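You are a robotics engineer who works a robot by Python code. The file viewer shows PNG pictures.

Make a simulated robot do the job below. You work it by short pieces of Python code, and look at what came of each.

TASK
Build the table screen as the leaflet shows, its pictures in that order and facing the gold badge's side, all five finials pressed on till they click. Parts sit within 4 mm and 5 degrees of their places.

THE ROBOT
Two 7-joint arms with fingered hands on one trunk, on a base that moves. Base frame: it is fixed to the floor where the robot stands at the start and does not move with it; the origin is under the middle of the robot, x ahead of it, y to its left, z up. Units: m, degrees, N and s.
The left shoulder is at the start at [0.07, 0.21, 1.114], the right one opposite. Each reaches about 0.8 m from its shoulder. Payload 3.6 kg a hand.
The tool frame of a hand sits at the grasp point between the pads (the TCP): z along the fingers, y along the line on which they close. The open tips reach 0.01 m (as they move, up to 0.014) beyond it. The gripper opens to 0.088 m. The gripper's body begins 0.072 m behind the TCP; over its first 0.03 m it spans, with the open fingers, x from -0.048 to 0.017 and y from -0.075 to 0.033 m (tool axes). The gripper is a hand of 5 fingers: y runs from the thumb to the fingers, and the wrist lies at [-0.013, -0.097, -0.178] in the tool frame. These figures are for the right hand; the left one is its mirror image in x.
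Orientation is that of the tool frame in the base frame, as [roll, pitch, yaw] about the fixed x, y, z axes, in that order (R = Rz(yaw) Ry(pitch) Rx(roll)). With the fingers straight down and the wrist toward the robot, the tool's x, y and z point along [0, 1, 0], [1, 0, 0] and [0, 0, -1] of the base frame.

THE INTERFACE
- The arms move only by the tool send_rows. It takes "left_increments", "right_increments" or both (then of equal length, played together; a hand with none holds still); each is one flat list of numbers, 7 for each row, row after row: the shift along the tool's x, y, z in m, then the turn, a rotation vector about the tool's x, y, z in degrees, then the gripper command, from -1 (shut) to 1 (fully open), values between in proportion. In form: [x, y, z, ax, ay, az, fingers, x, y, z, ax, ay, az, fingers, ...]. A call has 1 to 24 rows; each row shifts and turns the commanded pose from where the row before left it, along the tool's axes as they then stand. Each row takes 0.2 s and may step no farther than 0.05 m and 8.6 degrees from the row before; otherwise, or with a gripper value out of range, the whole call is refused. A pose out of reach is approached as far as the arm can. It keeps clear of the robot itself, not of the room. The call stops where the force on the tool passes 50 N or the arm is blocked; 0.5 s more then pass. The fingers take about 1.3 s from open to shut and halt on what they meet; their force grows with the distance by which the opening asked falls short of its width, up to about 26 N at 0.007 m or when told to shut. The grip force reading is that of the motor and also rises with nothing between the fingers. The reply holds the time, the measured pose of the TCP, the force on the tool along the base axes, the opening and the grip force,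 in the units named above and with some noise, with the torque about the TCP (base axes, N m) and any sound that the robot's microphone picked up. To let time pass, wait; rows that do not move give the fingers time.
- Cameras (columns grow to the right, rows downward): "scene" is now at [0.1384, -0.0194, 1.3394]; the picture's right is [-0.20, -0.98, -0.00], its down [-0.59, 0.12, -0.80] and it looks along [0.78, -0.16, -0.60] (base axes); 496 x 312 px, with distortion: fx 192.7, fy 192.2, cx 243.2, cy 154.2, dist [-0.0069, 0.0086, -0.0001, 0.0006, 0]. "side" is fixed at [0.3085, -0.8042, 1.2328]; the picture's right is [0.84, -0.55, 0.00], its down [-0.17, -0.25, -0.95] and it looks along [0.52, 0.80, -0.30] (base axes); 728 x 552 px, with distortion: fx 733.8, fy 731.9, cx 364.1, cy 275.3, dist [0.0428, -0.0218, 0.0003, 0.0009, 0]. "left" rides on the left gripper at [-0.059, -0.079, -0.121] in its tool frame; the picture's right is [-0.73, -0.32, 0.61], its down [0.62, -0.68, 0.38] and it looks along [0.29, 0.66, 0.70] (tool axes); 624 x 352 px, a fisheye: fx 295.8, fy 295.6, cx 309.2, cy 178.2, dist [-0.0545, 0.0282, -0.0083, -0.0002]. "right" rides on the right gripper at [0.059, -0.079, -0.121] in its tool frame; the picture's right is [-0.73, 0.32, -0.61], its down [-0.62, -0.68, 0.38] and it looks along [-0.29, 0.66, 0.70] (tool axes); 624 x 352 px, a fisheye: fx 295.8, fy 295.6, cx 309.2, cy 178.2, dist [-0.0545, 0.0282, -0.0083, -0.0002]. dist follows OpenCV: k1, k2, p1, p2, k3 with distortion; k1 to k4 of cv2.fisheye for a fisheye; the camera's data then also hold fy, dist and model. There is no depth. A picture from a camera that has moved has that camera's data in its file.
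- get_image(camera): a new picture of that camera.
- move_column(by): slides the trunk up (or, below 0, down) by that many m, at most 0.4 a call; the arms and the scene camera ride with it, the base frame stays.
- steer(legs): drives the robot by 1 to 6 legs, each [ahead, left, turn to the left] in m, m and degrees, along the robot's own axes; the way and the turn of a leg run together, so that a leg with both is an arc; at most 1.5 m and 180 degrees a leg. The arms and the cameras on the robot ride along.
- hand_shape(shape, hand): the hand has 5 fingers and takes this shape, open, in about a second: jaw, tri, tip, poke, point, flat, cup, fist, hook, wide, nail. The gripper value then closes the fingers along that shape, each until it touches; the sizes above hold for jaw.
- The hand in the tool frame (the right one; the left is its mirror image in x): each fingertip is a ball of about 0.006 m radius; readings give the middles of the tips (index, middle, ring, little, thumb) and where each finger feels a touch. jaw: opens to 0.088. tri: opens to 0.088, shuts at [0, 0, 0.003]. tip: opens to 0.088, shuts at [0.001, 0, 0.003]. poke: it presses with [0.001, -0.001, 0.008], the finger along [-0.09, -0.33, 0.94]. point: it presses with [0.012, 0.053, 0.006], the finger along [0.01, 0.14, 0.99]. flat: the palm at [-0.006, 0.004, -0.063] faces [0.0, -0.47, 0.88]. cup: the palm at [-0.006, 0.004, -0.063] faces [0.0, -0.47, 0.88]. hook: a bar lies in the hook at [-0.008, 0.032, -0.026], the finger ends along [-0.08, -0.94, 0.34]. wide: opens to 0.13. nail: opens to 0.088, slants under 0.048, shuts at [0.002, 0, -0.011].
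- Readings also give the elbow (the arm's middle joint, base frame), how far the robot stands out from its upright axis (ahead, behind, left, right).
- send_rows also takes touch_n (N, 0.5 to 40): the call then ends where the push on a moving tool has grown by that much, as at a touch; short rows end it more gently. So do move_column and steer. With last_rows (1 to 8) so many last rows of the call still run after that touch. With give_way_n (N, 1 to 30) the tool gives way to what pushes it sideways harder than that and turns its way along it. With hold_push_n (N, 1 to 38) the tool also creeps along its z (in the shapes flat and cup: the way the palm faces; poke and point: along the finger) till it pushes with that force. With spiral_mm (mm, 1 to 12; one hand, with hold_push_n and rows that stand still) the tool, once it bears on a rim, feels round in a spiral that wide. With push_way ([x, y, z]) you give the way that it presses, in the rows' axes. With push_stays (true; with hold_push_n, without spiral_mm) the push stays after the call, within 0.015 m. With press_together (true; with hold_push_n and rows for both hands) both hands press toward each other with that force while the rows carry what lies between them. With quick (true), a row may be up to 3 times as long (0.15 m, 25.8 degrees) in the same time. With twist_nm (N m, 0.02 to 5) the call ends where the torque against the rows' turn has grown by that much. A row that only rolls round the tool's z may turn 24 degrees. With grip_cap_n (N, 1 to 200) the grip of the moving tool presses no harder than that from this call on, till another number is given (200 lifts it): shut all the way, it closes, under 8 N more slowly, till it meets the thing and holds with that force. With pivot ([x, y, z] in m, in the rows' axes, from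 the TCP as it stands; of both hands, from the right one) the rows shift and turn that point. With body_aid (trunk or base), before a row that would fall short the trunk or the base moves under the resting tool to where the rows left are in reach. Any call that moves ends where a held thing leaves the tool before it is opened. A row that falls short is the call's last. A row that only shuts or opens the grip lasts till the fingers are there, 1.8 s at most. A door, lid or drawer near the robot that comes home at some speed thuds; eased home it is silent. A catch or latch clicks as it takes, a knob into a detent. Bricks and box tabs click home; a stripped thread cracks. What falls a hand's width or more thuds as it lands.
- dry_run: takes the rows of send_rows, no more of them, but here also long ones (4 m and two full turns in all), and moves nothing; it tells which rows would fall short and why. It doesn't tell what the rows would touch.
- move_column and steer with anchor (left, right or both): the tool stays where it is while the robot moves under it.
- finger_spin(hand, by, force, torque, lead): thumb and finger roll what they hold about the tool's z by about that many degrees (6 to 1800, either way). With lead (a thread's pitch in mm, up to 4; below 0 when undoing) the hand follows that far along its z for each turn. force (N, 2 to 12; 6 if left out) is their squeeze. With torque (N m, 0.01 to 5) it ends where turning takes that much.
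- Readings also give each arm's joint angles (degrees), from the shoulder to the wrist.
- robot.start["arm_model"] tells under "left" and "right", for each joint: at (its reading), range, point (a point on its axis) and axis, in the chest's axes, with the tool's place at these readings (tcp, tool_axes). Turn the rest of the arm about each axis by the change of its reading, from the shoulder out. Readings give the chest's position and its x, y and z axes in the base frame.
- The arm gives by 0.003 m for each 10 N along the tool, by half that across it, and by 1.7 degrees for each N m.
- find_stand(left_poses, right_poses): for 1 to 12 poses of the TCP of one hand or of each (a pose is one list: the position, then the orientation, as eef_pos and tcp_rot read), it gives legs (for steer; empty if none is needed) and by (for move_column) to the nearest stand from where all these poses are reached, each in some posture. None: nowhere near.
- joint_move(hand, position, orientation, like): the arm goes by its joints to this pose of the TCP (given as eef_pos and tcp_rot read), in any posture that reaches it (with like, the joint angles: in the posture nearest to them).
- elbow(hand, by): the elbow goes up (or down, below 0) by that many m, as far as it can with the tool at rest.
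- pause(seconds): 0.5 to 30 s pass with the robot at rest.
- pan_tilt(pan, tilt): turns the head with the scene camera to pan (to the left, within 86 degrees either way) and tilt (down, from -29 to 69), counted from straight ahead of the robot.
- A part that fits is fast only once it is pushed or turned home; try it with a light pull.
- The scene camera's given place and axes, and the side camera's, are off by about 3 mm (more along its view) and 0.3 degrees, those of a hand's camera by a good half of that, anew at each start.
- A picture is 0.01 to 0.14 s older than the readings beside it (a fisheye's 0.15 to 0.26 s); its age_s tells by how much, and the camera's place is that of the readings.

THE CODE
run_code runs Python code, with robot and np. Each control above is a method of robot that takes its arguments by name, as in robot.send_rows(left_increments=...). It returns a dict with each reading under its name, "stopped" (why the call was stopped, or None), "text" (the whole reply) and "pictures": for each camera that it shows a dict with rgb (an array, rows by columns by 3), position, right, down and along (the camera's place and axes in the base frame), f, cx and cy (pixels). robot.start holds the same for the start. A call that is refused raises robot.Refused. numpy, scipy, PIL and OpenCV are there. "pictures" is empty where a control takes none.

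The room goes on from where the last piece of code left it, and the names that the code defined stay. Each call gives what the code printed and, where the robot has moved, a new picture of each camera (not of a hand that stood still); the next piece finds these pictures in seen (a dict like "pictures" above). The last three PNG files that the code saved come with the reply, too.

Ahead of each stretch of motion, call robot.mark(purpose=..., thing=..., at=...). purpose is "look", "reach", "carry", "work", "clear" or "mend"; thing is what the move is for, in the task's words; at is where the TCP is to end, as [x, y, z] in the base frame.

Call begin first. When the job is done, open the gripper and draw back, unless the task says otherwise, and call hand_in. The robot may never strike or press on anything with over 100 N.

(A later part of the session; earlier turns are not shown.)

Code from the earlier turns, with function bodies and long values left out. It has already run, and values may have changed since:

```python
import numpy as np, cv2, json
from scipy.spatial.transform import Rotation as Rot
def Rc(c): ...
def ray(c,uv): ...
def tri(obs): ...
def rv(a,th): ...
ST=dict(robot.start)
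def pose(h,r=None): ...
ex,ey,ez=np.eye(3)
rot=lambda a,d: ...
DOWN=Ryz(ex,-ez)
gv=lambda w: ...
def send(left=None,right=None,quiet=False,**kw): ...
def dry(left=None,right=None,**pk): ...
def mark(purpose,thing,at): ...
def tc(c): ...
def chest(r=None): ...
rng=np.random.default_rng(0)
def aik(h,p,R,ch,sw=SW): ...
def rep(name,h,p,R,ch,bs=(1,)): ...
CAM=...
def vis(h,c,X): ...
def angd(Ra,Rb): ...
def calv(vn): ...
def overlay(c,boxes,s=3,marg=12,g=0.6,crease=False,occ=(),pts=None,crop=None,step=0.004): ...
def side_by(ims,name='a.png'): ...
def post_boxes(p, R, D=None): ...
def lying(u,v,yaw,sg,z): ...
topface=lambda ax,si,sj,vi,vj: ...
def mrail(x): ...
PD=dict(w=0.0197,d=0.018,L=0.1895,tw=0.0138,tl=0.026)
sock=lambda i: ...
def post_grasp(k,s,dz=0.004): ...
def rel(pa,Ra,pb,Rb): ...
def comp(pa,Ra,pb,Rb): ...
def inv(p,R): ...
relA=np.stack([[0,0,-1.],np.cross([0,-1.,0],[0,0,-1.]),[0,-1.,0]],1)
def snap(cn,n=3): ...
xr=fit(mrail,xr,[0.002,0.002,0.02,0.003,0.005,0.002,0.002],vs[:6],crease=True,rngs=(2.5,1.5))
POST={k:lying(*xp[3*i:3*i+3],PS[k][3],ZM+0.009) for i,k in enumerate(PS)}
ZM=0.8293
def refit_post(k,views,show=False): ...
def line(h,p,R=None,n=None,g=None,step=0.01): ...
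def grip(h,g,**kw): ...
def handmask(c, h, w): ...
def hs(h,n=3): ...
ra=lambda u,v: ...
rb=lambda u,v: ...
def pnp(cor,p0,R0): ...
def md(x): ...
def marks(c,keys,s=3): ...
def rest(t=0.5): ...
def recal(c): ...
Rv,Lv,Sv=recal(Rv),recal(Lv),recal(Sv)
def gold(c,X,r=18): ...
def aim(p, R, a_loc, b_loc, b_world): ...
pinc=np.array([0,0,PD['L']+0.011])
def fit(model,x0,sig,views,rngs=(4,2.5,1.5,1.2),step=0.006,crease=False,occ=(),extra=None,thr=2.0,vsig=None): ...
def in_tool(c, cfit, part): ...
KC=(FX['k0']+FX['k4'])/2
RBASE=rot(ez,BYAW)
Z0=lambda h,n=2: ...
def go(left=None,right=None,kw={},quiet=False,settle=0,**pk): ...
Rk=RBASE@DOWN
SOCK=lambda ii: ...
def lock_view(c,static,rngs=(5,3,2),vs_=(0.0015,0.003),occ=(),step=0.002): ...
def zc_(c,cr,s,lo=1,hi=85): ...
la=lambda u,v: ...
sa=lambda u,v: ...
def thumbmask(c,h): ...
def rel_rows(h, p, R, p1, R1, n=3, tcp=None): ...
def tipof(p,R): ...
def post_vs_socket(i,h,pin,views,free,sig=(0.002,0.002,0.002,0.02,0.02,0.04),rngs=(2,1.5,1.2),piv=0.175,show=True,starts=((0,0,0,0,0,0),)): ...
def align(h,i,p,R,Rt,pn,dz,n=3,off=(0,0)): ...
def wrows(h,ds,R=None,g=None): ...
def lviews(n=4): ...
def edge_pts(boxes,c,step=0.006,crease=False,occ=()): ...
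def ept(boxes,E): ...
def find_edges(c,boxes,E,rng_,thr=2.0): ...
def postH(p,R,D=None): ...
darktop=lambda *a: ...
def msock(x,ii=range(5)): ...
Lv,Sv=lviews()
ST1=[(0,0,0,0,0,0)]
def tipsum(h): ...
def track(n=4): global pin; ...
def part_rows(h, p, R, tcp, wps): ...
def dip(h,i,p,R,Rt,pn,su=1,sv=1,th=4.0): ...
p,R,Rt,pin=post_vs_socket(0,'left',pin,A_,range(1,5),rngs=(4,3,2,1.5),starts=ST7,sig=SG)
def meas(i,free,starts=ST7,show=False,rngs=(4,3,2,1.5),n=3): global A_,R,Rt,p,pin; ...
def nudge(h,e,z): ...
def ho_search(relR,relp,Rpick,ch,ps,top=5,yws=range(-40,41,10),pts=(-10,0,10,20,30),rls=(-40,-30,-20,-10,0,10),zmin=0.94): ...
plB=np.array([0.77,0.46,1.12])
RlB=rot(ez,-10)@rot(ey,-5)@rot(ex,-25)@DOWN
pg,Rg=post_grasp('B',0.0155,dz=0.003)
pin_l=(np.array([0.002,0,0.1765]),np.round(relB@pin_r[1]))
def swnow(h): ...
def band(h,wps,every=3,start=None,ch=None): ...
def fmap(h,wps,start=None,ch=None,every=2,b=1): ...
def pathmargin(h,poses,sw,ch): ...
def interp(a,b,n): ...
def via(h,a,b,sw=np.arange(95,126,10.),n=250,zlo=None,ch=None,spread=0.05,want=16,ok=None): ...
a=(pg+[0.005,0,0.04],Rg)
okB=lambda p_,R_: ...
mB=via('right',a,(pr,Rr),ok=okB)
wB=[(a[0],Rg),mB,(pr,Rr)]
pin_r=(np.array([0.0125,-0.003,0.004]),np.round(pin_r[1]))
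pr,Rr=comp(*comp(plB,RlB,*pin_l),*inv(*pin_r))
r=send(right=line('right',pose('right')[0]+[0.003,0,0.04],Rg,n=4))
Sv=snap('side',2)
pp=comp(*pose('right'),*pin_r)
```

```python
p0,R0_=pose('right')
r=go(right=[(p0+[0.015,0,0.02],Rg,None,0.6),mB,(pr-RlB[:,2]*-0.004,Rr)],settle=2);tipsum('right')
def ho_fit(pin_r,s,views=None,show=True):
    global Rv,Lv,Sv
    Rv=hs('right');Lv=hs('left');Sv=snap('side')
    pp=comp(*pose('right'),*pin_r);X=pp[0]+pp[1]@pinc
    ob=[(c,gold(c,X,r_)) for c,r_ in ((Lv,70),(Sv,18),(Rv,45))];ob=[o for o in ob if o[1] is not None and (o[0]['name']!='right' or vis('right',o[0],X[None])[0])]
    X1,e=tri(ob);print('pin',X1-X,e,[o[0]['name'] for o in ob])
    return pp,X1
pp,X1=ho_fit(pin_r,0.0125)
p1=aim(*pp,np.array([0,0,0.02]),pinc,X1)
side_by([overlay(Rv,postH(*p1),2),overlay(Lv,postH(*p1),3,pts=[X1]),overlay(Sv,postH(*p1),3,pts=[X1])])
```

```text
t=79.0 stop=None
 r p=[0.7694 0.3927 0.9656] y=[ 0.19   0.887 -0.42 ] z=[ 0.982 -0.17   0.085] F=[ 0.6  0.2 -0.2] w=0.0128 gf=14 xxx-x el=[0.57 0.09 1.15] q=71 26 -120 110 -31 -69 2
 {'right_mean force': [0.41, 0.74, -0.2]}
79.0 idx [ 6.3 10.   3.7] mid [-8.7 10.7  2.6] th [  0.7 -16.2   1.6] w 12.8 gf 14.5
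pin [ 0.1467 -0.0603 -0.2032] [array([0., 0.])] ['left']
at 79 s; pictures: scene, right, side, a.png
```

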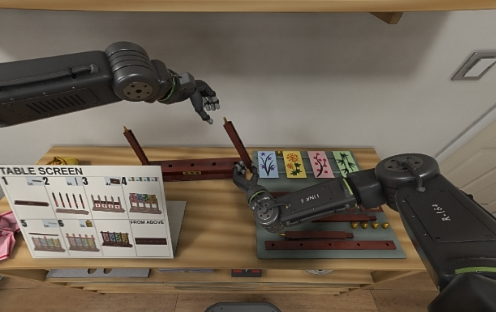

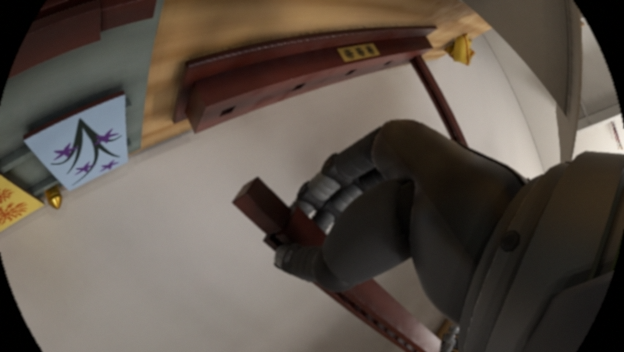

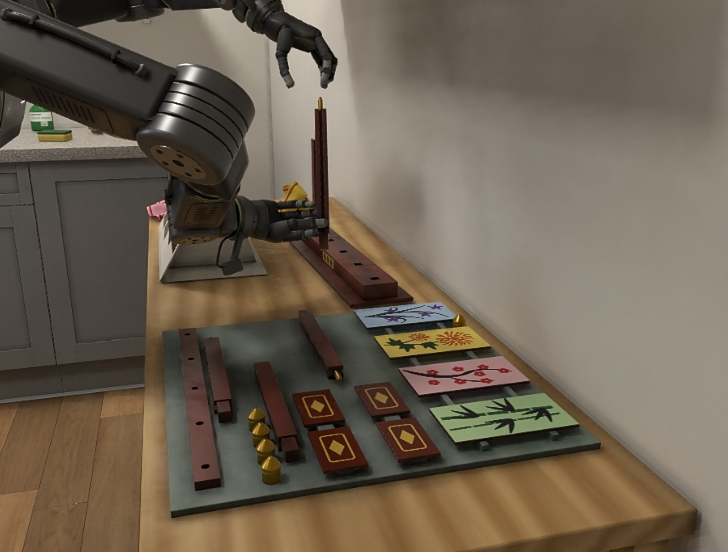

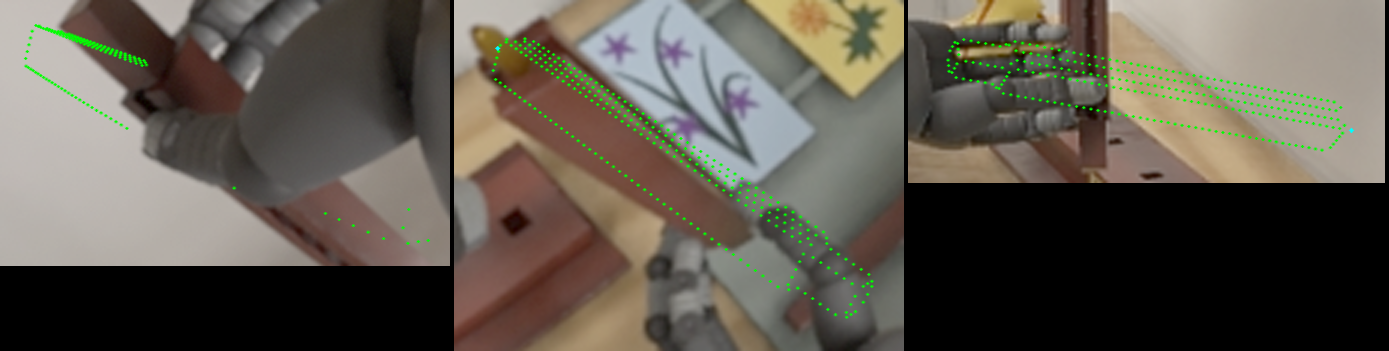

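```python
def ho_solve(pin_r,s,show=True):
    pp=comp(*pose('right'),*pin_r);X=pp[0]+pp[1]@pinc;a=np.array([0,0,s]);A=pp[0]+pp[1]@a
    d_=ray(Lv,gold(Lv,X,70));ts=np.linspace(0.1,0.26,400);Pq=Lv['position']+ts[:,None]*d_
    X1=Pq[np.abs(np.linalg.norm(Pq-A,axis=1)-(pinc[2]-s)).argmin()];print('pin off',(X1-X).round(4))
    p1=aim(*pp,a,pinc,X1);best=None
    for rl in (0,-8,8,-16,16):
        p0,R0=p1[0],p1[1]@rot(ez,rl);pv=np.array([0,0,0.15])
        def P_(x):
            R=R0@Rot.from_rotvec(x[3:]).as_matrix();return p0+R0@(x[:3]+pv)-R@pv,R
        x=fit(lambda x:postH(*P_(x)),np.zeros(6),(0.002,0.002,0.002,0.02,0.02,0.08),[Rv,Sv,Lv],rngs=(5,3,2,1.5),step=0.003,vsig=[(0.0008,0.002),(0.0007,0.0005),(0.0008,0.002)])
        if best is None or fit.score>best[0]:best=(fit.score,P_(x),fit.views,fit.info,rl)
    sc,pf,fv,info,rl=best;a_,b_=rel(*pp,*pf);print('score %.0f'%sc,info,rl,'vs guess',(a_*1000).round(1),Rot.from_matrix(b_).as_rotvec(degrees=True).round(1))
    if show:side_by([overlay(c,postH(*pf),s_) for c,s_ in zip(fv,(2,2,3))])
    return comp(*pose('left'),*in_tool(Lv,fv[2],pf))
pf=ho_solve(pin_r,0.02)
plg,Rlg=comp(*pf,*inv(*pin_l));print(plg-plB,angd(Rlg,RlB));rep('l','left',plg,Rlg,chest())
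```

```text
pin off [ 0.0129 -0.0081  0.0031]
score 566 [(170, 0.15), (359, 0.24), (307, 0.1)] -8 vs guess [ 4.   1.9 -1.1] [ 5.3 -3.  -2.6]
[ 0.0141 -0.0091 -0.0034] 6.738992135450044
l L0.41 |- sw 60..140 b105 m38 q107 39 -108 106 77 -42 69
at 79 s; pictures: a.png
```

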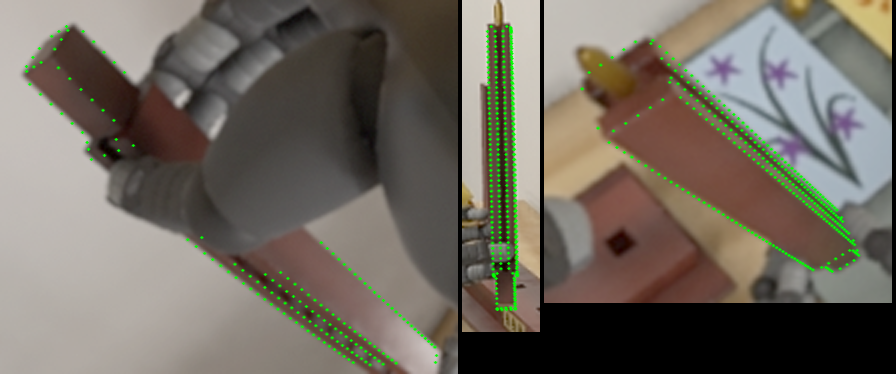

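```python
def take_top(plg,Rlg,cap=10,back=0.045,op=0.032):
    r=go(left=[(plg-Rlg[:,2]*back,Rlg,gv(op+0.002)),(plg,Rlg,gv(op),0.4)],vmax=0.025,quiet=True)
    r=grip('left',-1,grip_cap_n=cap);tipsum('left');print(r['left_touch']);return r
mark('reach','post',plg);take_top(plg,Rlg)
pgC,RgC=post_grasp('C',0.137,dz=0.003)
pR,RR=pose('right');pL,RL=pose('left')
aR=(pR-RR[:,2]*0.035,RR);bR=(pgC+[0,0,0.06],RgC)
okR=lambda p_,R_:min((p_+R_@CAM['right'][0])[2]-0.89,p_[2]-0.895)>0
mR=via('right',aR,bR,ok=okR,n=200)
pk=sock(1)+[0,0,PD['tl']+0.012]-Rk@pin_l[0]
wL=[(pL+RR[:,2]*0.012+[0,0,0.01],RL,None,0.3),(pk+[-0.015,-0.03,0.025],Rk),(pk,Rk,None,0.4)]
wR=[(*aR,None,0.5),mR,(*bR,gv(0.030))]
dry(left=wL,right=wR);
```

```text
t=82.9 stop=None
 l p=[0.7861 0.447  1.1167] y=[ 0.968 -0.251  0.019] z=[-0.076 -0.366 -0.928] F=[ 0.   0.5 -0.6] w=0.0110 gf=10 xx--x el=[0.56 0.8  1.3 ] q=101 40 -100 106 74 -47 68
 {'left_mean force': [0.04, 0.28, 0.08]}
82.9 idx [-5.1 10.9  4.3] mid [ 9.3 10.4  3.1] th [  0.2 -15.    2.6] w 11.0 gf 10.3
[[-0.0052, 0.0074, 0.0043], [0.0088, 0.0073, 0.0029], None, None, [-0.0004, -0.0114, 0.003]]
via margin 16 [ 0.04 -0.02 -0.02  0.58  0.39  0.15] rot 97+49
21 rows: every row is in reach
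left fingertips at the last pose, as now bent (base frame): [[1.037, 0.412, 1.068], [1.041, 0.425, 1.069], [1.038, 0.441, 1.072], [1.043, 0.453, 1.082], [1.014, 0.423, 1.07]]
right fingertips at the last pose, as now bent (base frame): [[0.661, -0.067, 0.898], [0.657, -0.079, 0.898], [0.653, -0.091, 0.901], [0.645, -0.102, 0.912], [0.634, -0.063, 0.898]]
at 83 s; pictures: scene, left, side
```

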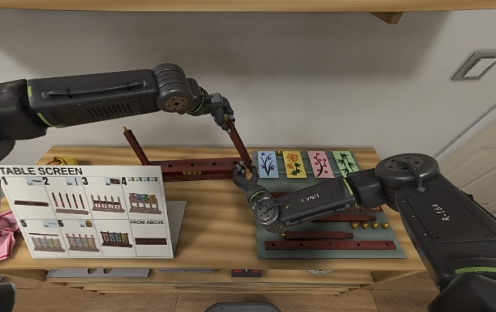

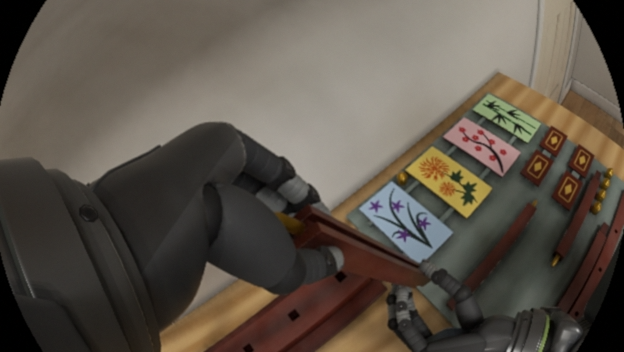

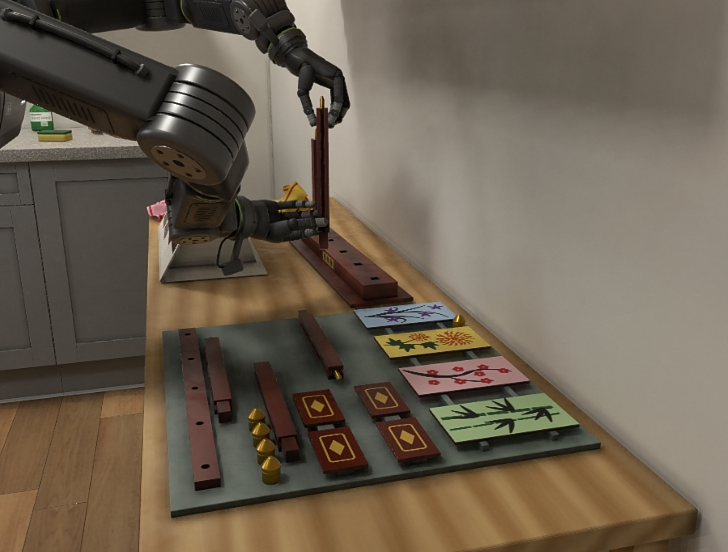

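```python
mark('carry','post',pk)
grip('right',gv(0.036),quiet=True)
r=go(left=wL,right=wR,settle=2);tipsum('left')
pin=(pin_l[0]+[0,-0.002,0],pin_l[1])
STW=[(dx,0,0,a,b,0) for a in (0,.025,-.025) for b in (0,.025,-.025) for dx in (0,)]+[(0.002,0,0,0,0,0),(-0.002,0,0,0,0,0),(0,0,0,0,0,0.08),(0,0,0,0,0,-0.08)]
e=meas(1,range(2,5),starts=STW,rngs=(5,3,2,1.5),show=True)
```

```text
t=89.4 stop=None
 l p=[0.8559 0.7073 1.0731] y=[0.998 0.058 0.003] z=[ 0.003  0.002 -1.   ] F=[-0.5 -0.3 -0.3] w=0.0103 gf=11 xx--x el=[0.5  0.86 1.29] q=102 55 -108 92 69 -54 50
 r p=[0.6385 0.1299 0.9009] y=[ 1.    -0.007  0.003] z=[ 0.003 -0.002 -1.   ] F=[0.1 0.1 0.3] w=0.0321 gf=0  el=[ 0.37 -0.09  1.2 ] q=47 78 -84 130 20 -54 77
 {'left_mean force': [0.2, 0.24, -1.0], 'right_mean force': [-0.21, 0.14, 0.08]}
89.4 idx [-5.1 10.9  4.3] mid [ 8.9 11.3  3.4] th [  0.2 -15.    2.6] w 10.3 gf 10.7
tenon-socket mm [-3.06  7.37 16.74] sd [0.35 0.32 0.4 ] tilt [1.53 0.85 0.89] [(337, 0.12), (379, 0.18)] score 533 moved in hand [ 4.2 -2.6 -2. ] 1.8
at 89 s; pictures: scene, right, left, side, a.png
```

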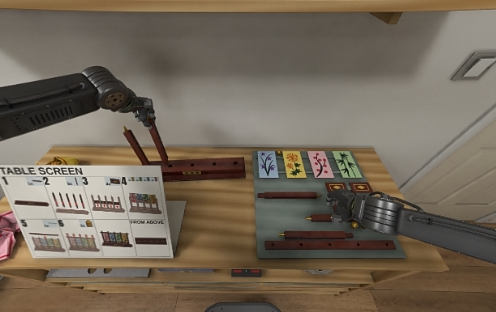

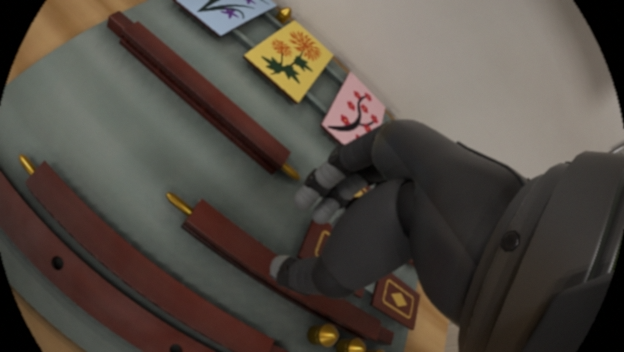

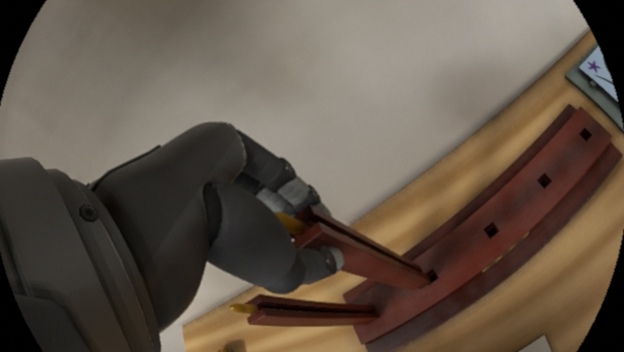

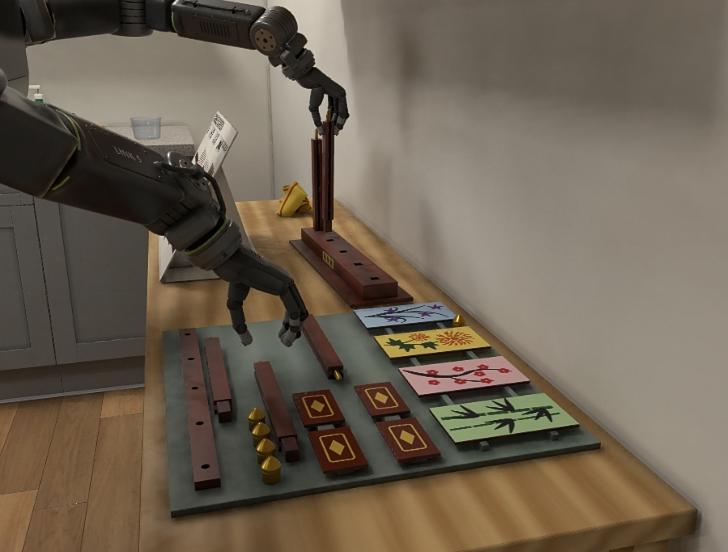

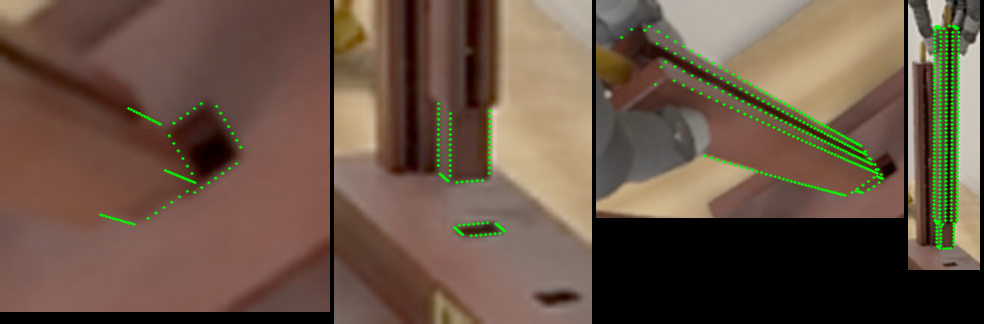

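```python
BIAS=np.array([-0.0001,0.0001,0])
def seat(i,free,first=True,tol=0.0004):
    global e
    if first:
        r=send(left=align('left',i,p,R,Rt,pin,0.0045,4)+Z0('left',2),quiet=True);e=meas(i,free)
    for k in range(4):
        if e[2]<0.0028 and np.hypot(*(e-BIAS)[:2])<tol*(1.6 if k else 1):break
        nudge('left',e-BIAS,0.0018);e=meas(i,free,starts=ST1,rngs=(2.5,1.5,1.2),n=4)
    d_=-(e-BIAS)*[1,1,0]
    r=send(left=wrows('left',[RBASE@d_]+[[0,0,-0.0012]]*4+[[0,0,-0.002]]*3)+Z0('left',1),touch_n=1.8)
    if r['stopped']:return False
    z0=pose('left')[0][2];dz=0.026+e[2]-0.0108
    r=send(left=wrows('left',[[0,0,-(dz-0.003)/4]]*4+[[0,0,-0.002]]*4),touch_n=6);print('went',pose('left')[0][2]-z0,'of',dz)
    return True
mark('work','post',sock(1)+[0,0,0.177])
ok=seat(1,range(2,5));rest();e=meas(1,range(2,5),show=True)
```

```text
tenon-socket mm [0.88 0.17 5.07] sd [0.35 0.33 0.39] tilt [ 0.01  0.16 -0.51] [(351, 0.13), (415, 0.15)] score 573 moved in hand [ 0.   0.2 -0.5] 0.3
  tcp [0.8549 0.7052 1.0569] [ 0.0165 -0.0239 -0.9996] F [-0.07  0.07 -0.88]
tenon-socket mm [-0.8   0.85  1.08] sd [0.36 0.34 0.43] tilt [ 0.03  0.36 -0.63] [(338, 0.13), (399, 0.14)] score 545 moved in hand [ 0.3 -0.8  1.2] 0.3
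  tcp [0.8564 0.7035 1.0565] [ 0.0147 -0.0222 -0.9996] F [-0.02  0.36 -0.59]
tenon-socket mm [ 0.22 -0.38 -0.16] sd [0.35 0.33 0.43] tilt [ 0.06  0.23 -0.47] [(337, 0.12), (404, 0.15)] score 563 moved in hand [0.  0.6 0.4] 0.3
t=94.2 stop=None
 l p=[0.8564 0.706  1.0467] y=[0.999 0.034 0.016] z=[ 0.016 -0.022 -1.   ] F=[ 0.3 -0.1 -1.4] w=0.0118 gf=10 xx--x el=[0.5  0.86 1.28] q=100 55 -110 92 67 -49 51
t=96.1 stop=None
 l p=[0.8552 0.705  1.0292] y=[0.999 0.034 0.019] z=[ 0.02  -0.024 -1.   ] F=[0.1 0.3 3.1] w=0.0117 gf=10 xx--x el=[0.5  0.86 1.27] q=98 55 -110 92 65 -47 53
went -0.01750000000000007 of 0.015035911513172524
tenon-socket mm [  0.21   0.66 -26.81] sd [0.37 0.36 0.42] tilt [ 0.33 -0.05  0.63] [(335, 0.12), (411, 0.16)] score 533 moved in hand [ 1.1 -0.  -1. ] 1.1
at 97 s; pictures: scene, left, side, a.png
```

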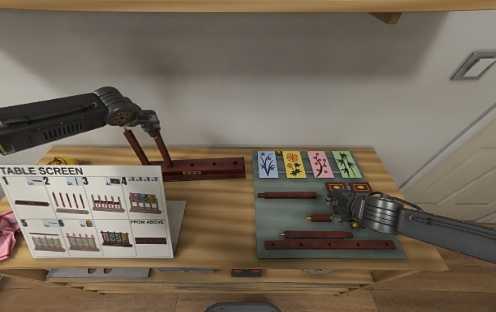

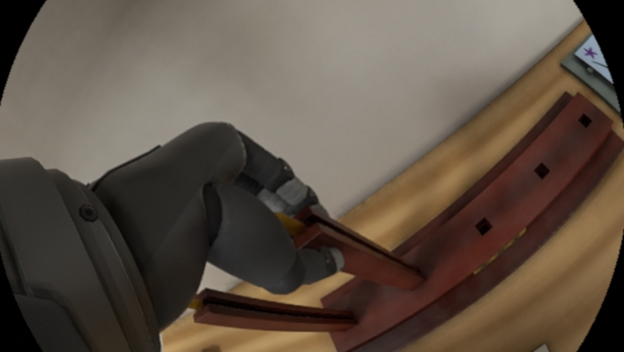

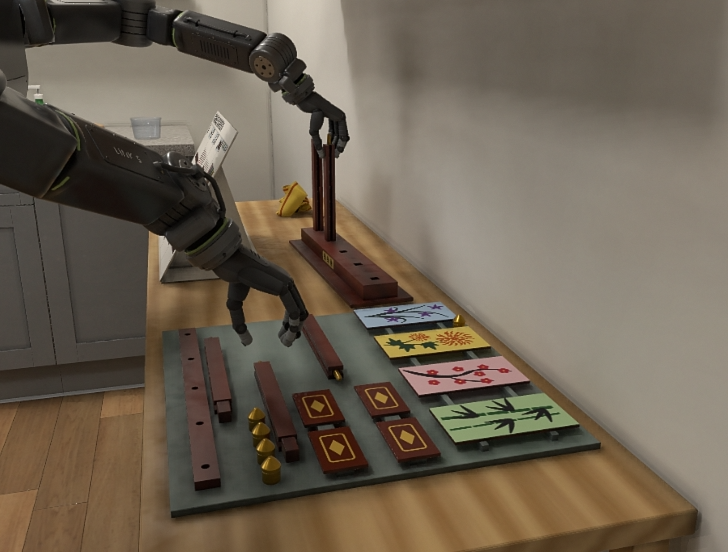

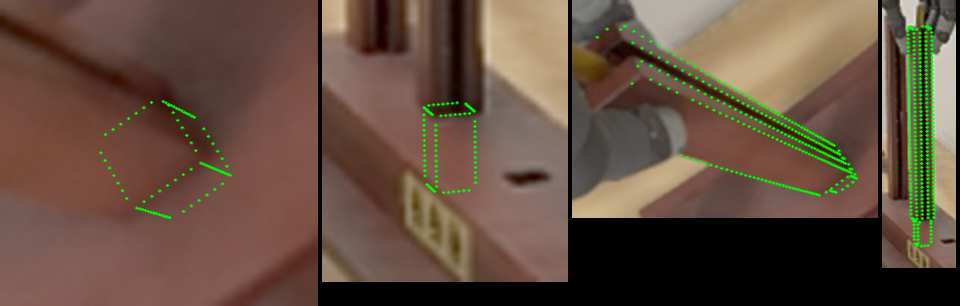

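```python
plA=np.array([0.73,0.48,1.12]);RlA=rot(ez,-55)@rot(ey,-30)@rot(ex,-15)@DOWN
def leave_post(pw,Rw):
    mark('clear','post',pw);grip('left',gv(0.036),quiet=True);pL,RL=pose('left')
    return go(left=[(pL+[0,0,0.06],RL,None,0.6),(pw,Rw,gv(0.04))],settle=1)
leave_post(plA-RlA[:,2]*0.06,RlA)
del POST['E'],POST['B']
Rb=hs('right');Sv=snap('side');Lv=hs('left')
for k in 'CAD':refit_post(k,[Rb,Lv] if k!='A' else [Rb,Lv,Sv])
print({k:(v[0],v[1][:,2]) for k,v in POST.items()})
pg,Rg=post_grasp('C',0.136,dz=0.003)
pin_r=rel(pg+[0.003,0,0],Rg,*POST['C']);pin_l=(np.array([0.002,0,0.1765]),np.round(relA@pin_r[1]))
pr,Rr=comp(*comp(plA,RlA,*pin_l),*inv(*pin_r));print(pg,pr)
dry(right=[(pg,Rg),(pg+[0,0,0.06],Rg),(pr,Rr),(pr+[0,0,1e-4],Rr)],left=[(pose('left')[0]+[0,0,1e-4],RlA),(pose('left')[0],RlA)]);
side_by([overlay(Rb,[b for k in 'ACD' for b in post_boxes(*POST[k])],2,crop=(0,0,420,352),pts=[pg+[-0.021,0,-0.003],pg+[0.021,0.005,-0.003],pg+[0.021,-0.023,-0.003]])])
```

```text
t=101.4 stop=None
 l p=[0.7265 0.5126 1.1685] y=[ 0.498 -0.709  0.5  ] z=[ 0.072 -0.54  -0.838] F=[ 0.1  0.3 -0.4] w=0.0388 gf=0  el=[0.47 0.89 1.26] q=89 64 -87 115 125 -29 -24
refit C [-1.9 -1.8  1.2] [(69, 0.29), (79, 0.28)]
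refit A [ -2.8  -1.6 -10.4] [(61, 1.18), (80, 0.77), (80, 0.27)]
refit D [-1.   0.4 -1.3] [(84, 0.18), (63, 1.15)]
{'A': (array([0.5848, 0.0898, 0.8383]), array([0.0141, 0.9999, 0.    ])), 'C': (array([ 0.6386, -0.0088,  0.8383]), array([0.0051, 1.    , 0.    ])), 'D': (array([0.7274, 0.3325, 0.8383]), array([-0.0042, -1.    , -0.    ]))}
[0.6393 0.1272 0.8413] [0.7384 0.4581 1.0865]
13 rows: every row is in reach
left fingertips at the last pose, as now bent (base frame): [[0.847, 0.248, 1.178], [0.861, 0.25, 1.175], [0.874, 0.254, 1.175], [0.888, 0.261, 1.181], [0.838, 0.293, 1.151]]
right fingertips at the last pose, as now bent (base frame): [[0.862, 0.226, 1.084], [0.862, 0.218, 1.072], [0.861, 0.208, 1.062], [0.865, 0.193, 1.057], [0.821, 0.215, 1.09]]
at 101 s; pictures: scene, left, side, a.png
```

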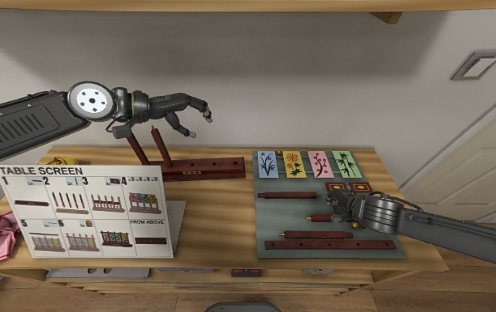

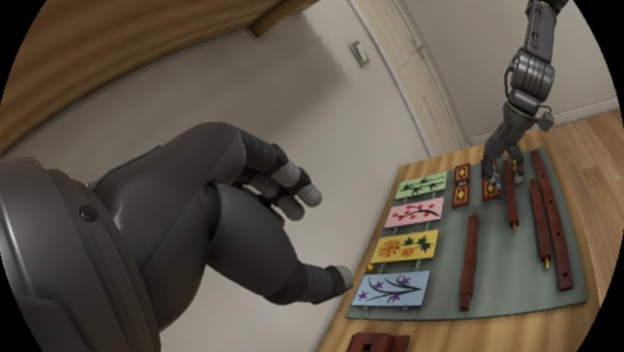

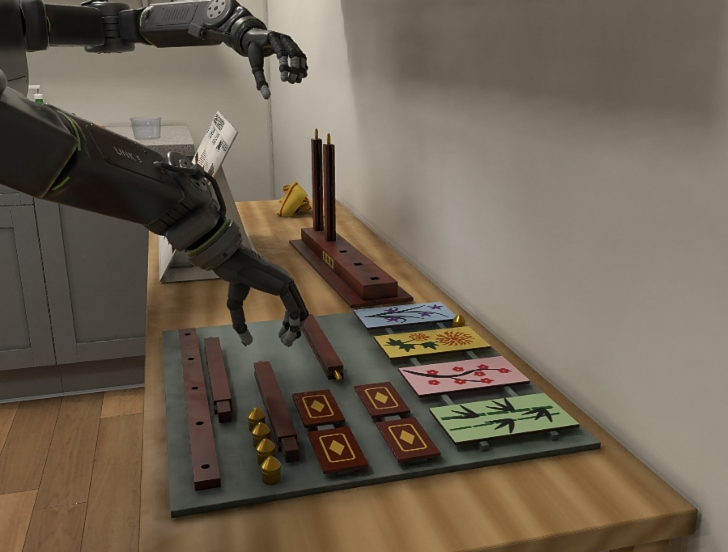

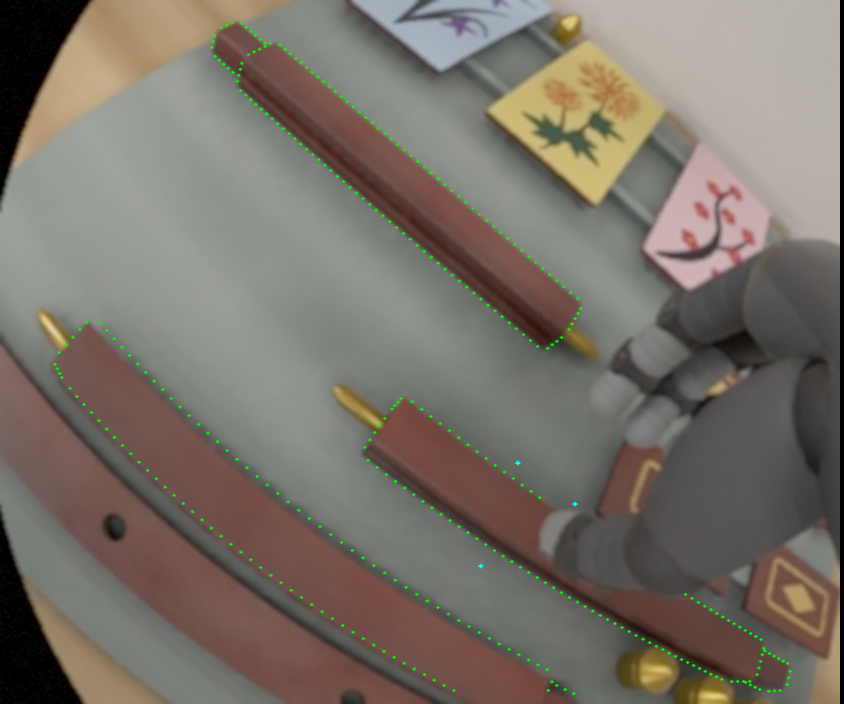

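```python
def pick(h,pg,Rg,cap,touch=5,n=6,g=None):
    rows=line(h,pg,Rg,n=n,g=g);k=n//2
    r=send(**{h:rows[:k]},quiet=True);r=send(**{h:rows[k:]},touch_n=touch)
    if r['stopped']:return False
    r=grip(h,-1,grip_cap_n=cap);tipsum(h);return True
mark('reach','post',pg)
if pick('right',pg,Rg,14) and ST['right_gripper_width']>0.009:
    mark('carry','post',pr);p0,R0_=pose('right')
    r=go(right=[(p0+[0,0,0.06],R0_,None,0.5),(pr+RlA[:,2]*0.004,Rr)],settle=2)
    Rv=hs('right');Lv=hs('left');Sv=snap('side')
    pf=ho_solve(pin_r,0.13);plg,Rlg=comp(*pf,*inv(*pin_l));print(plg-plA,angd(Rlg,RlA),rel(*pose('right'),*pf)[0])
    dry(left=[(plg-Rlg[:,2]*0.04,Rlg),(plg,Rlg)]);
```

```text
t=104.1 stop=None
 r p=[0.642  0.1266 0.8411] y=[ 1.    -0.007  0.003] z=[ 0.003 -0.002 -1.   ] F=[-0.4 -0.3 -0.3] w=0.0321 gf=0  el=[ 0.39 -0.08  1.17] q=40 73 -85 121 10 -49 82
t=105.7 stop=None
 r p=[0.6419 0.1266 0.8411] y=[ 1.    -0.003  0.005] z=[ 0.005 -0.    -1.   ] F=[ 0.1  0.3 -1.2] w=0.0148 gf=14 xxx-x el=[ 0.39 -0.08  1.17] q=40 73 -85 121 10 -49 82
 {'right_mean force': [0.02, -0.03, 0.07]}
105.7 idx [ 6.2 12.2  3.1] mid [-10.9  11.7   3.5] th [  1.2 -14.7   2.2] w 14.8 gf 14.4
t=108.8 stop=None
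 r p=[0.7411 0.4561 1.0835] y=[ 0.862  0.451 -0.231] z=[-0.503  0.708 -0.495] F=[-0.3  0.7 -0.8] w=0.0142 gf=14 xxx-x el=[0.55 0.06 1.15] q=64 33 -66 94 99 -49 45
 {'right_mean force': [0.62, 0.16, -0.63]}
pin off [ 0.0068  0.0005 -0.0003]
score 632 [(240, 0.14), (338, 0.16), (292, 0.14)] 8 vs guess [ 4.8 -5.7  0.6] [-2.9 -3.4  3.6]
[ 0.0107 -0.0021 -0.0022] 6.111408046953853 [-0.1355 -0.0068  0.0072]
4 rows: every row is in reach
left fingertips at the last pose, as now bent (base frame): [[0.851, 0.21, 1.126], [0.864, 0.212, 1.122], [0.878, 0.216, 1.121], [0.892, 0.223, 1.126], [0.839, 0.255, 1.103]]
at 109 s; pictures: scene, right, side, a.png
```

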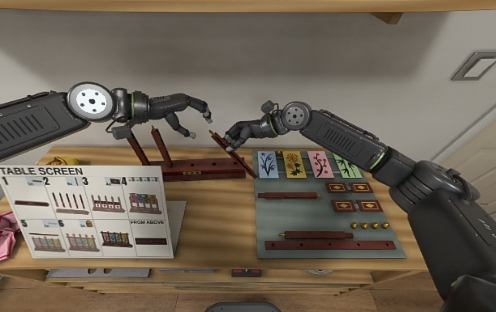

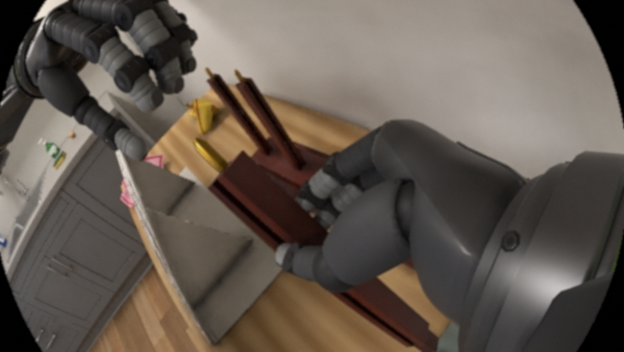

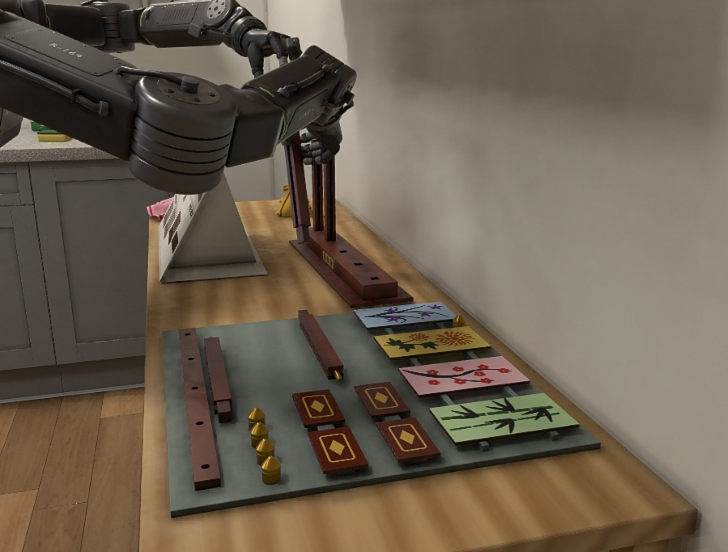

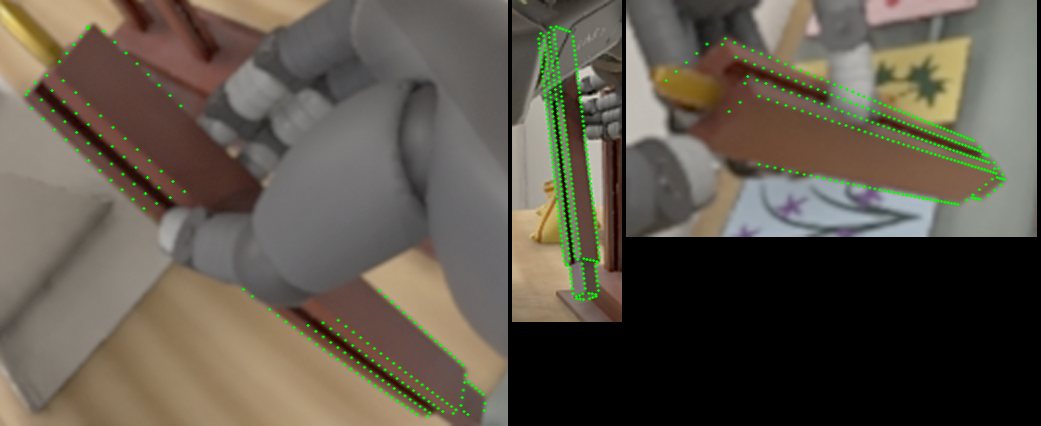

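```python
def hand_on_post(i,bR,gR=0.030):
    global pin,e
    grip('right',gv(0.036),quiet=True)
    pR,RR=pose('right');pL,RL=pose('left');aR=(pR-RR[:,2]*0.035,RR)
    pk=sock(i)+[0,0,PD['tl']+0.010]-Rk@pin_l[0];mark('carry','post',pk)
    wL=[(pL+RR[:,2]*0.012+[0,0,0.008],RL,None,0.3),(pk+[-0.02,-0.03,0.025],Rk),(pk,Rk,None,0.4)]
    mR=via('right',aR,bR,ok=okR,n=120)
    r=go(left=wL,right=[(*aR,None,0.5),mR,(*bR,gv(gR))],settle=2);tipsum('left')
    pin=(pin_l[0]+[0,-0.002,0],pin_l[1])
    e=meas(i,range(i+1,5) if i<3 else range(i,5),starts=STW,rngs=(5,3,2,1.5),show=True)
mark('reach','post',plg);r=take_top(plg,Rlg)
if 0.008<r['left_gripper_width']<0.016:
    pgA,RgA=post_grasp('A',0.09,dz=0.003)
    hand_on_post(2,(pgA+[0,0,0.06],RgA),0.028)
```

```text
t=112.1 stop=None
 l p=[0.7381 0.4776 1.1178] y=[ 0.552 -0.71   0.437] z=[-0.021 -0.536 -0.844] F=[-1.   0.5  0.9] w=0.0129 gf=10 xx--x el=[0.5  0.86 1.24] q=85 56 -91 110 121 -26 -20
 {'left_mean force': [-0.36, 0.18, 0.03]}
112.1 idx [-5.1 11.   3.4] mid [ 9.6 12.4  2.8] th [  0.2 -13.9   1.4] w 12.9 gf 9.9
[[-0.0042, 0.0083, 0.0027], [0.0104, 0.0074, 0.0035], None, None, [0.0001, -0.01, 0.0012]]
via margin 14 [ 0.15  0.02 -0.07 -0.09  0.36  0.4 ] rot 36+52
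t=117.5 stop=None
 l p=[0.8629 0.6177 1.0665] y=[ 0.999  0.054 -0.003] z=[-0.003 -0.002 -1.   ] F=[-0.3  1.4 -0.7] w=0.0120 gf=10 xx--x el=[0.55 0.81 1.32] q=108 41 -118 92 69 -53 65
 r p=[0.5811 0.1795 0.9008] y=[ 1.    -0.021  0.005] z=[ 0.005 -0.002 -1.   ] F=[ 0.6  0.1 -0.5] w=0.0282 gf=0  el=[ 0.38 -0.09  1.19] q=49 75 -95 142 7 -67 89
 {'left_mean force': [0.05, 0.03, 0.12], 'right_mean force': [-0.25, 0.09, 0.24]}
117.5 idx [-5.1 11.   3.4] mid [ 9.6 12.4  2.8] th [  0.2 -13.9   1.4] w 12.0 gf 9.8
tenon-socket mm [0.57 6.38 7.72] sd [0.37 0.33 0.38] tilt [1.36 0.75 0.97] [(309, 0.13), (402, 0.15)] score 553 moved in hand [ 6.2 -0.1  1.6] 1.7
at 118 s; pictures: scene, right, left, side, a.png
```

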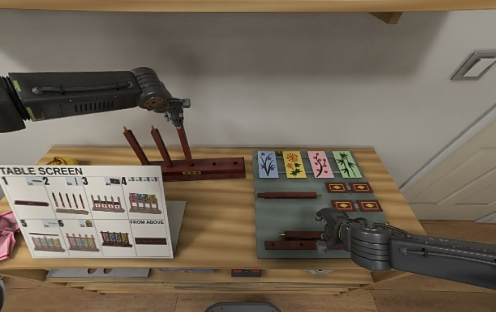

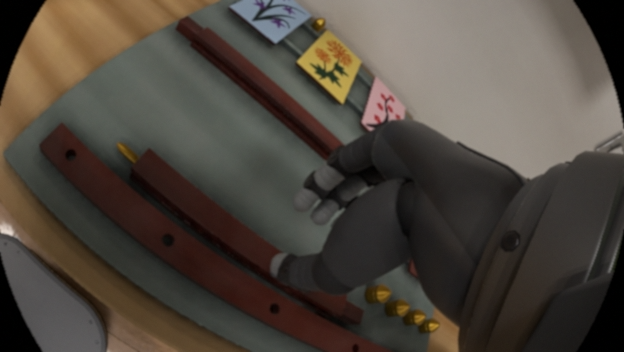

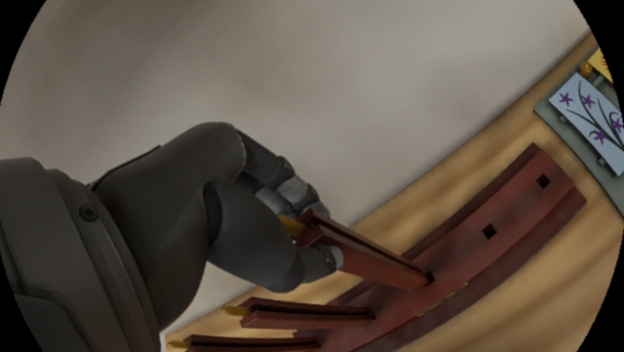

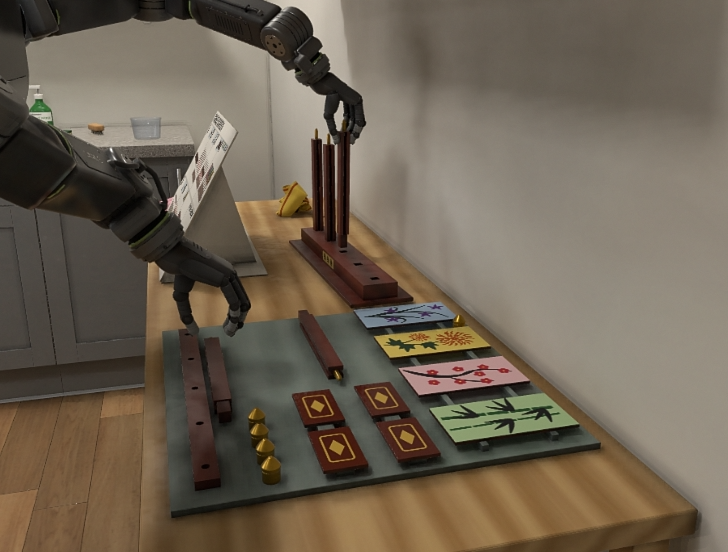

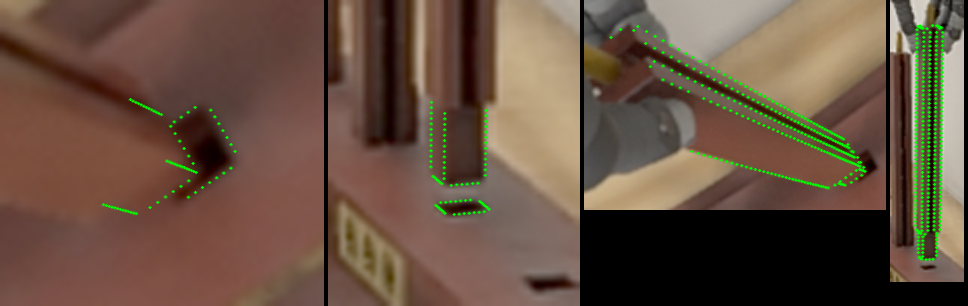

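```python
def mbeam(x):
    R=RBASE@rv(ez,x[8])
    def top(ax,si,sj,vi,vj): return bool(topface(ax,si,sj,vi,vj))
    return [(KC+RBASE@[x[0],x[1],-0.013],R,np.array([x[2]/2,x[3]/2,0.013]),top),(KC+RBASE@[x[0],x[1],x[6]-x[7]/2],R,np.array([x[4]/2,x[5]/2,x[7]/2]))]
vb=[fit.views[0],fit.views[1],lock_view(calv('Ra'),SOCK([4])),lock_view(calv('L3'),SOCK(range(4)))]
stand=lambda ii:[b for i in ii for b in post_boxes(sock(i),RBASE)]
xb=fit(lambda x:mbeam(x)+SOCK([3,4]),[0,0,0.06,0.41,0.108,0.43,-0.026,0.006,0],[0.001,0.001,0.003,0.005,0.004,0.008,0.002,0.002,0.001],vb,rngs=(6,4,2.5,1.5),occ=stand([0,1,2]),vsig=[(0.0007,0.002)]*4,step=0.004);print(xb,fit.info)
side_by([overlay(c,mbeam(xb),2,occ=stand([0,1,2])) for c in fit.views[:3]],'b.png')
mark('work','post',sock(2)+[0,0,0.177])
ok=seat(2,range(3,5));rest();e=meas(2,range(3,5))
```

```text
[-0.      0.0001  0.0606  0.4111  0.1101  0.431  -0.0273  0.0064  0.0009] [(324, 0.09), (334, 0.07), (119, 0.07), (217, 0.18)]
tenon-socket mm [-0.99  2.05  4.25] sd [0.39 0.34 0.39] tilt [ 0.38  0.14 -0.41] [(309, 0.15), (402, 0.17)] score 536 moved in hand [ 0.7 -0.1  0.1] 0.6
  tcp [0.8597 0.613  1.0607] [ 0.0079 -0.0206 -0.9998] F [0.43 0.25 0.21]
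tenon-socket mm [-0.72  0.04  1.26] sd [0.38 0.33 0.45] tilt [0.33 0.25 0.1 ] [(301, 0.12), (388, 0.11)] score 553 moved in hand [-0.3 -0.1  0.4] 0.5
t=121.5 stop=None
 l p=[0.8611 0.6133 1.0512] y=[0.999 0.04  0.007] z=[ 0.008 -0.021 -1.   ] F=[-0.2  0.3  0.2] w=0.0120 gf=10 xx--x el=[0.55 0.81 1.32] q=107 41 -120 93 66 -50 67
t=124.0 stop=stopped in row 8 (left hand): the force on the tool changed by as much as was asked; the commanded pose now lies on the row's line, as far along as the tool got
 l p=[0.862  0.6152 1.0328] y=[0.999 0.042 0.007] z=[ 0.008 -0.021 -1.   ] F=[-0.   0.7  2.8] w=0.0130 gf=10 xx--x el=[0.55 0.81 1.31] q=104 41 -120 92 64 -49 69
 {'stopped in row 8 (left hand)': "the force on the tool changed by as much as was asked; the commanded pose now lies on the row's line, as far along as the tool got"}
went -0.018399999999999972 of 0.016458042366499732
tenon-socket mm [  0.1    1.06 -26.25] sd [0.47 0.43 0.41] tilt [ 0.73  0.41 -0.39] [(292, 0.14), (394, 0.17)] score 509 moved in hand [ 1.5 -0.2 -1.1] 0.7
at 125 s; pictures: scene, left, side, b.png
```

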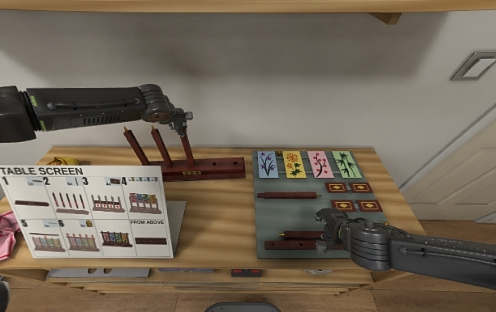

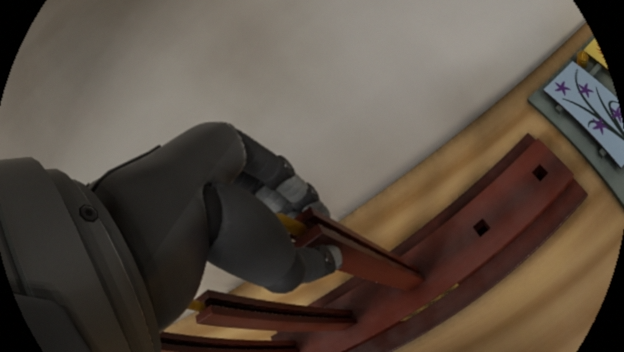

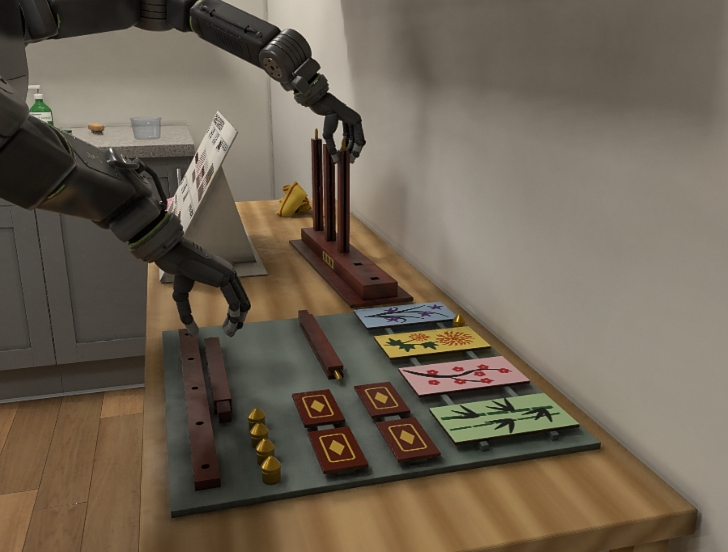

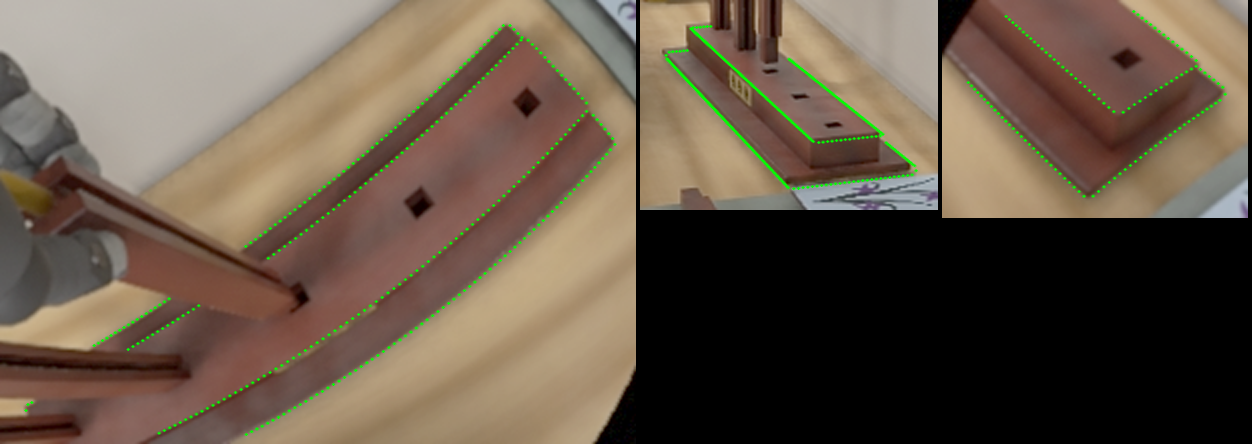

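```python
BEAM=mbeam(xb)
leave_post(plA-RlA[:,2]*0.06,RlA)
del POST['C']
Rb=hs('right');Sv=snap('side');Lv=hs('left')
def silpost(p,R): 
    f=lambda ax,si,sj,vi,vj:'in' if vi!=vj else False
    return [(*b,f) for b in post_boxes(p,R)]
def mA(x): return silpost(*lying(x[0],x[1],x[2],1,ZM+0.009))+[(*mrail(np.r_[x[3:6],xr[3:]])[0],lambda ax,si,sj,vi,vj:'in' if vi!=vj else False)]+silpost(*POST['D'])
x=fit(mA,[0.583,0.09,-0.02,*xr[:3]],[0.003,0.003,0.02,0.001,0.001,0.003],[Rb,Sv],rngs=(6,4,2.5,1.5),vsig=[(0.001,0.002),(0.0005,0.0005)]);print(x,fit.info,fit.dv*1000)
POST['A']=lying(x[0],x[1],x[2],1,ZM+0.009);xr[:3]=x[3:6]
pg,Rg=post_grasp('A',0.09,dz=0.003);print(pg,'gap',pg[0]-0.01-(xr[0]+xr[3]/2-xr[2]*(pg[1]-xr[1])))
Rk_=fit.views[0];ptrue,Rtrue=comp(Rk_['position'],Rc(Rk_),*inv(*CAM['right']));print('tcp by camera',ptrue,'reading',pose('right')[0]);tipsum('right')
side_by([overlay(c,mA(x)[:3],s) for c,s in zip(fit.views,(2,3))])
```

```text
t=129.1 stop=None
 l p=[0.7264 0.5133 1.1696] y=[ 0.494 -0.709  0.504] z=[ 0.07  -0.545 -0.835] F=[-0.   0.7 -0.1] w=0.0379 gf=0  el=[0.46 0.89 1.26] q=92 65 -90 114 128 -28 -27
[ 0.5831  0.0902 -0.0125  0.5551  0.1447 -0.0032] [(198, 0.15), (216, 0.22)] [[-0.7322  0.6897 -0.5109 -0.0849 -2.287  -2.0071]
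 [-1.2408  0.2592 -0.1627 -0.2004 -1.0208  0.2099]]
[0.5842 0.1802 0.8413] gap 0.007271249535139801
tcp by camera [0.5799 0.1802 0.9003] reading [0.5811 0.1797 0.9008]
129.1 idx [ 5.  19.   2.8] mid [-9.  20.2  3.1] th [ -0.5 -20.3   3.3] w 28.2 gf 0.1
at 129 s; pictures: scene, left, side, a.png
```

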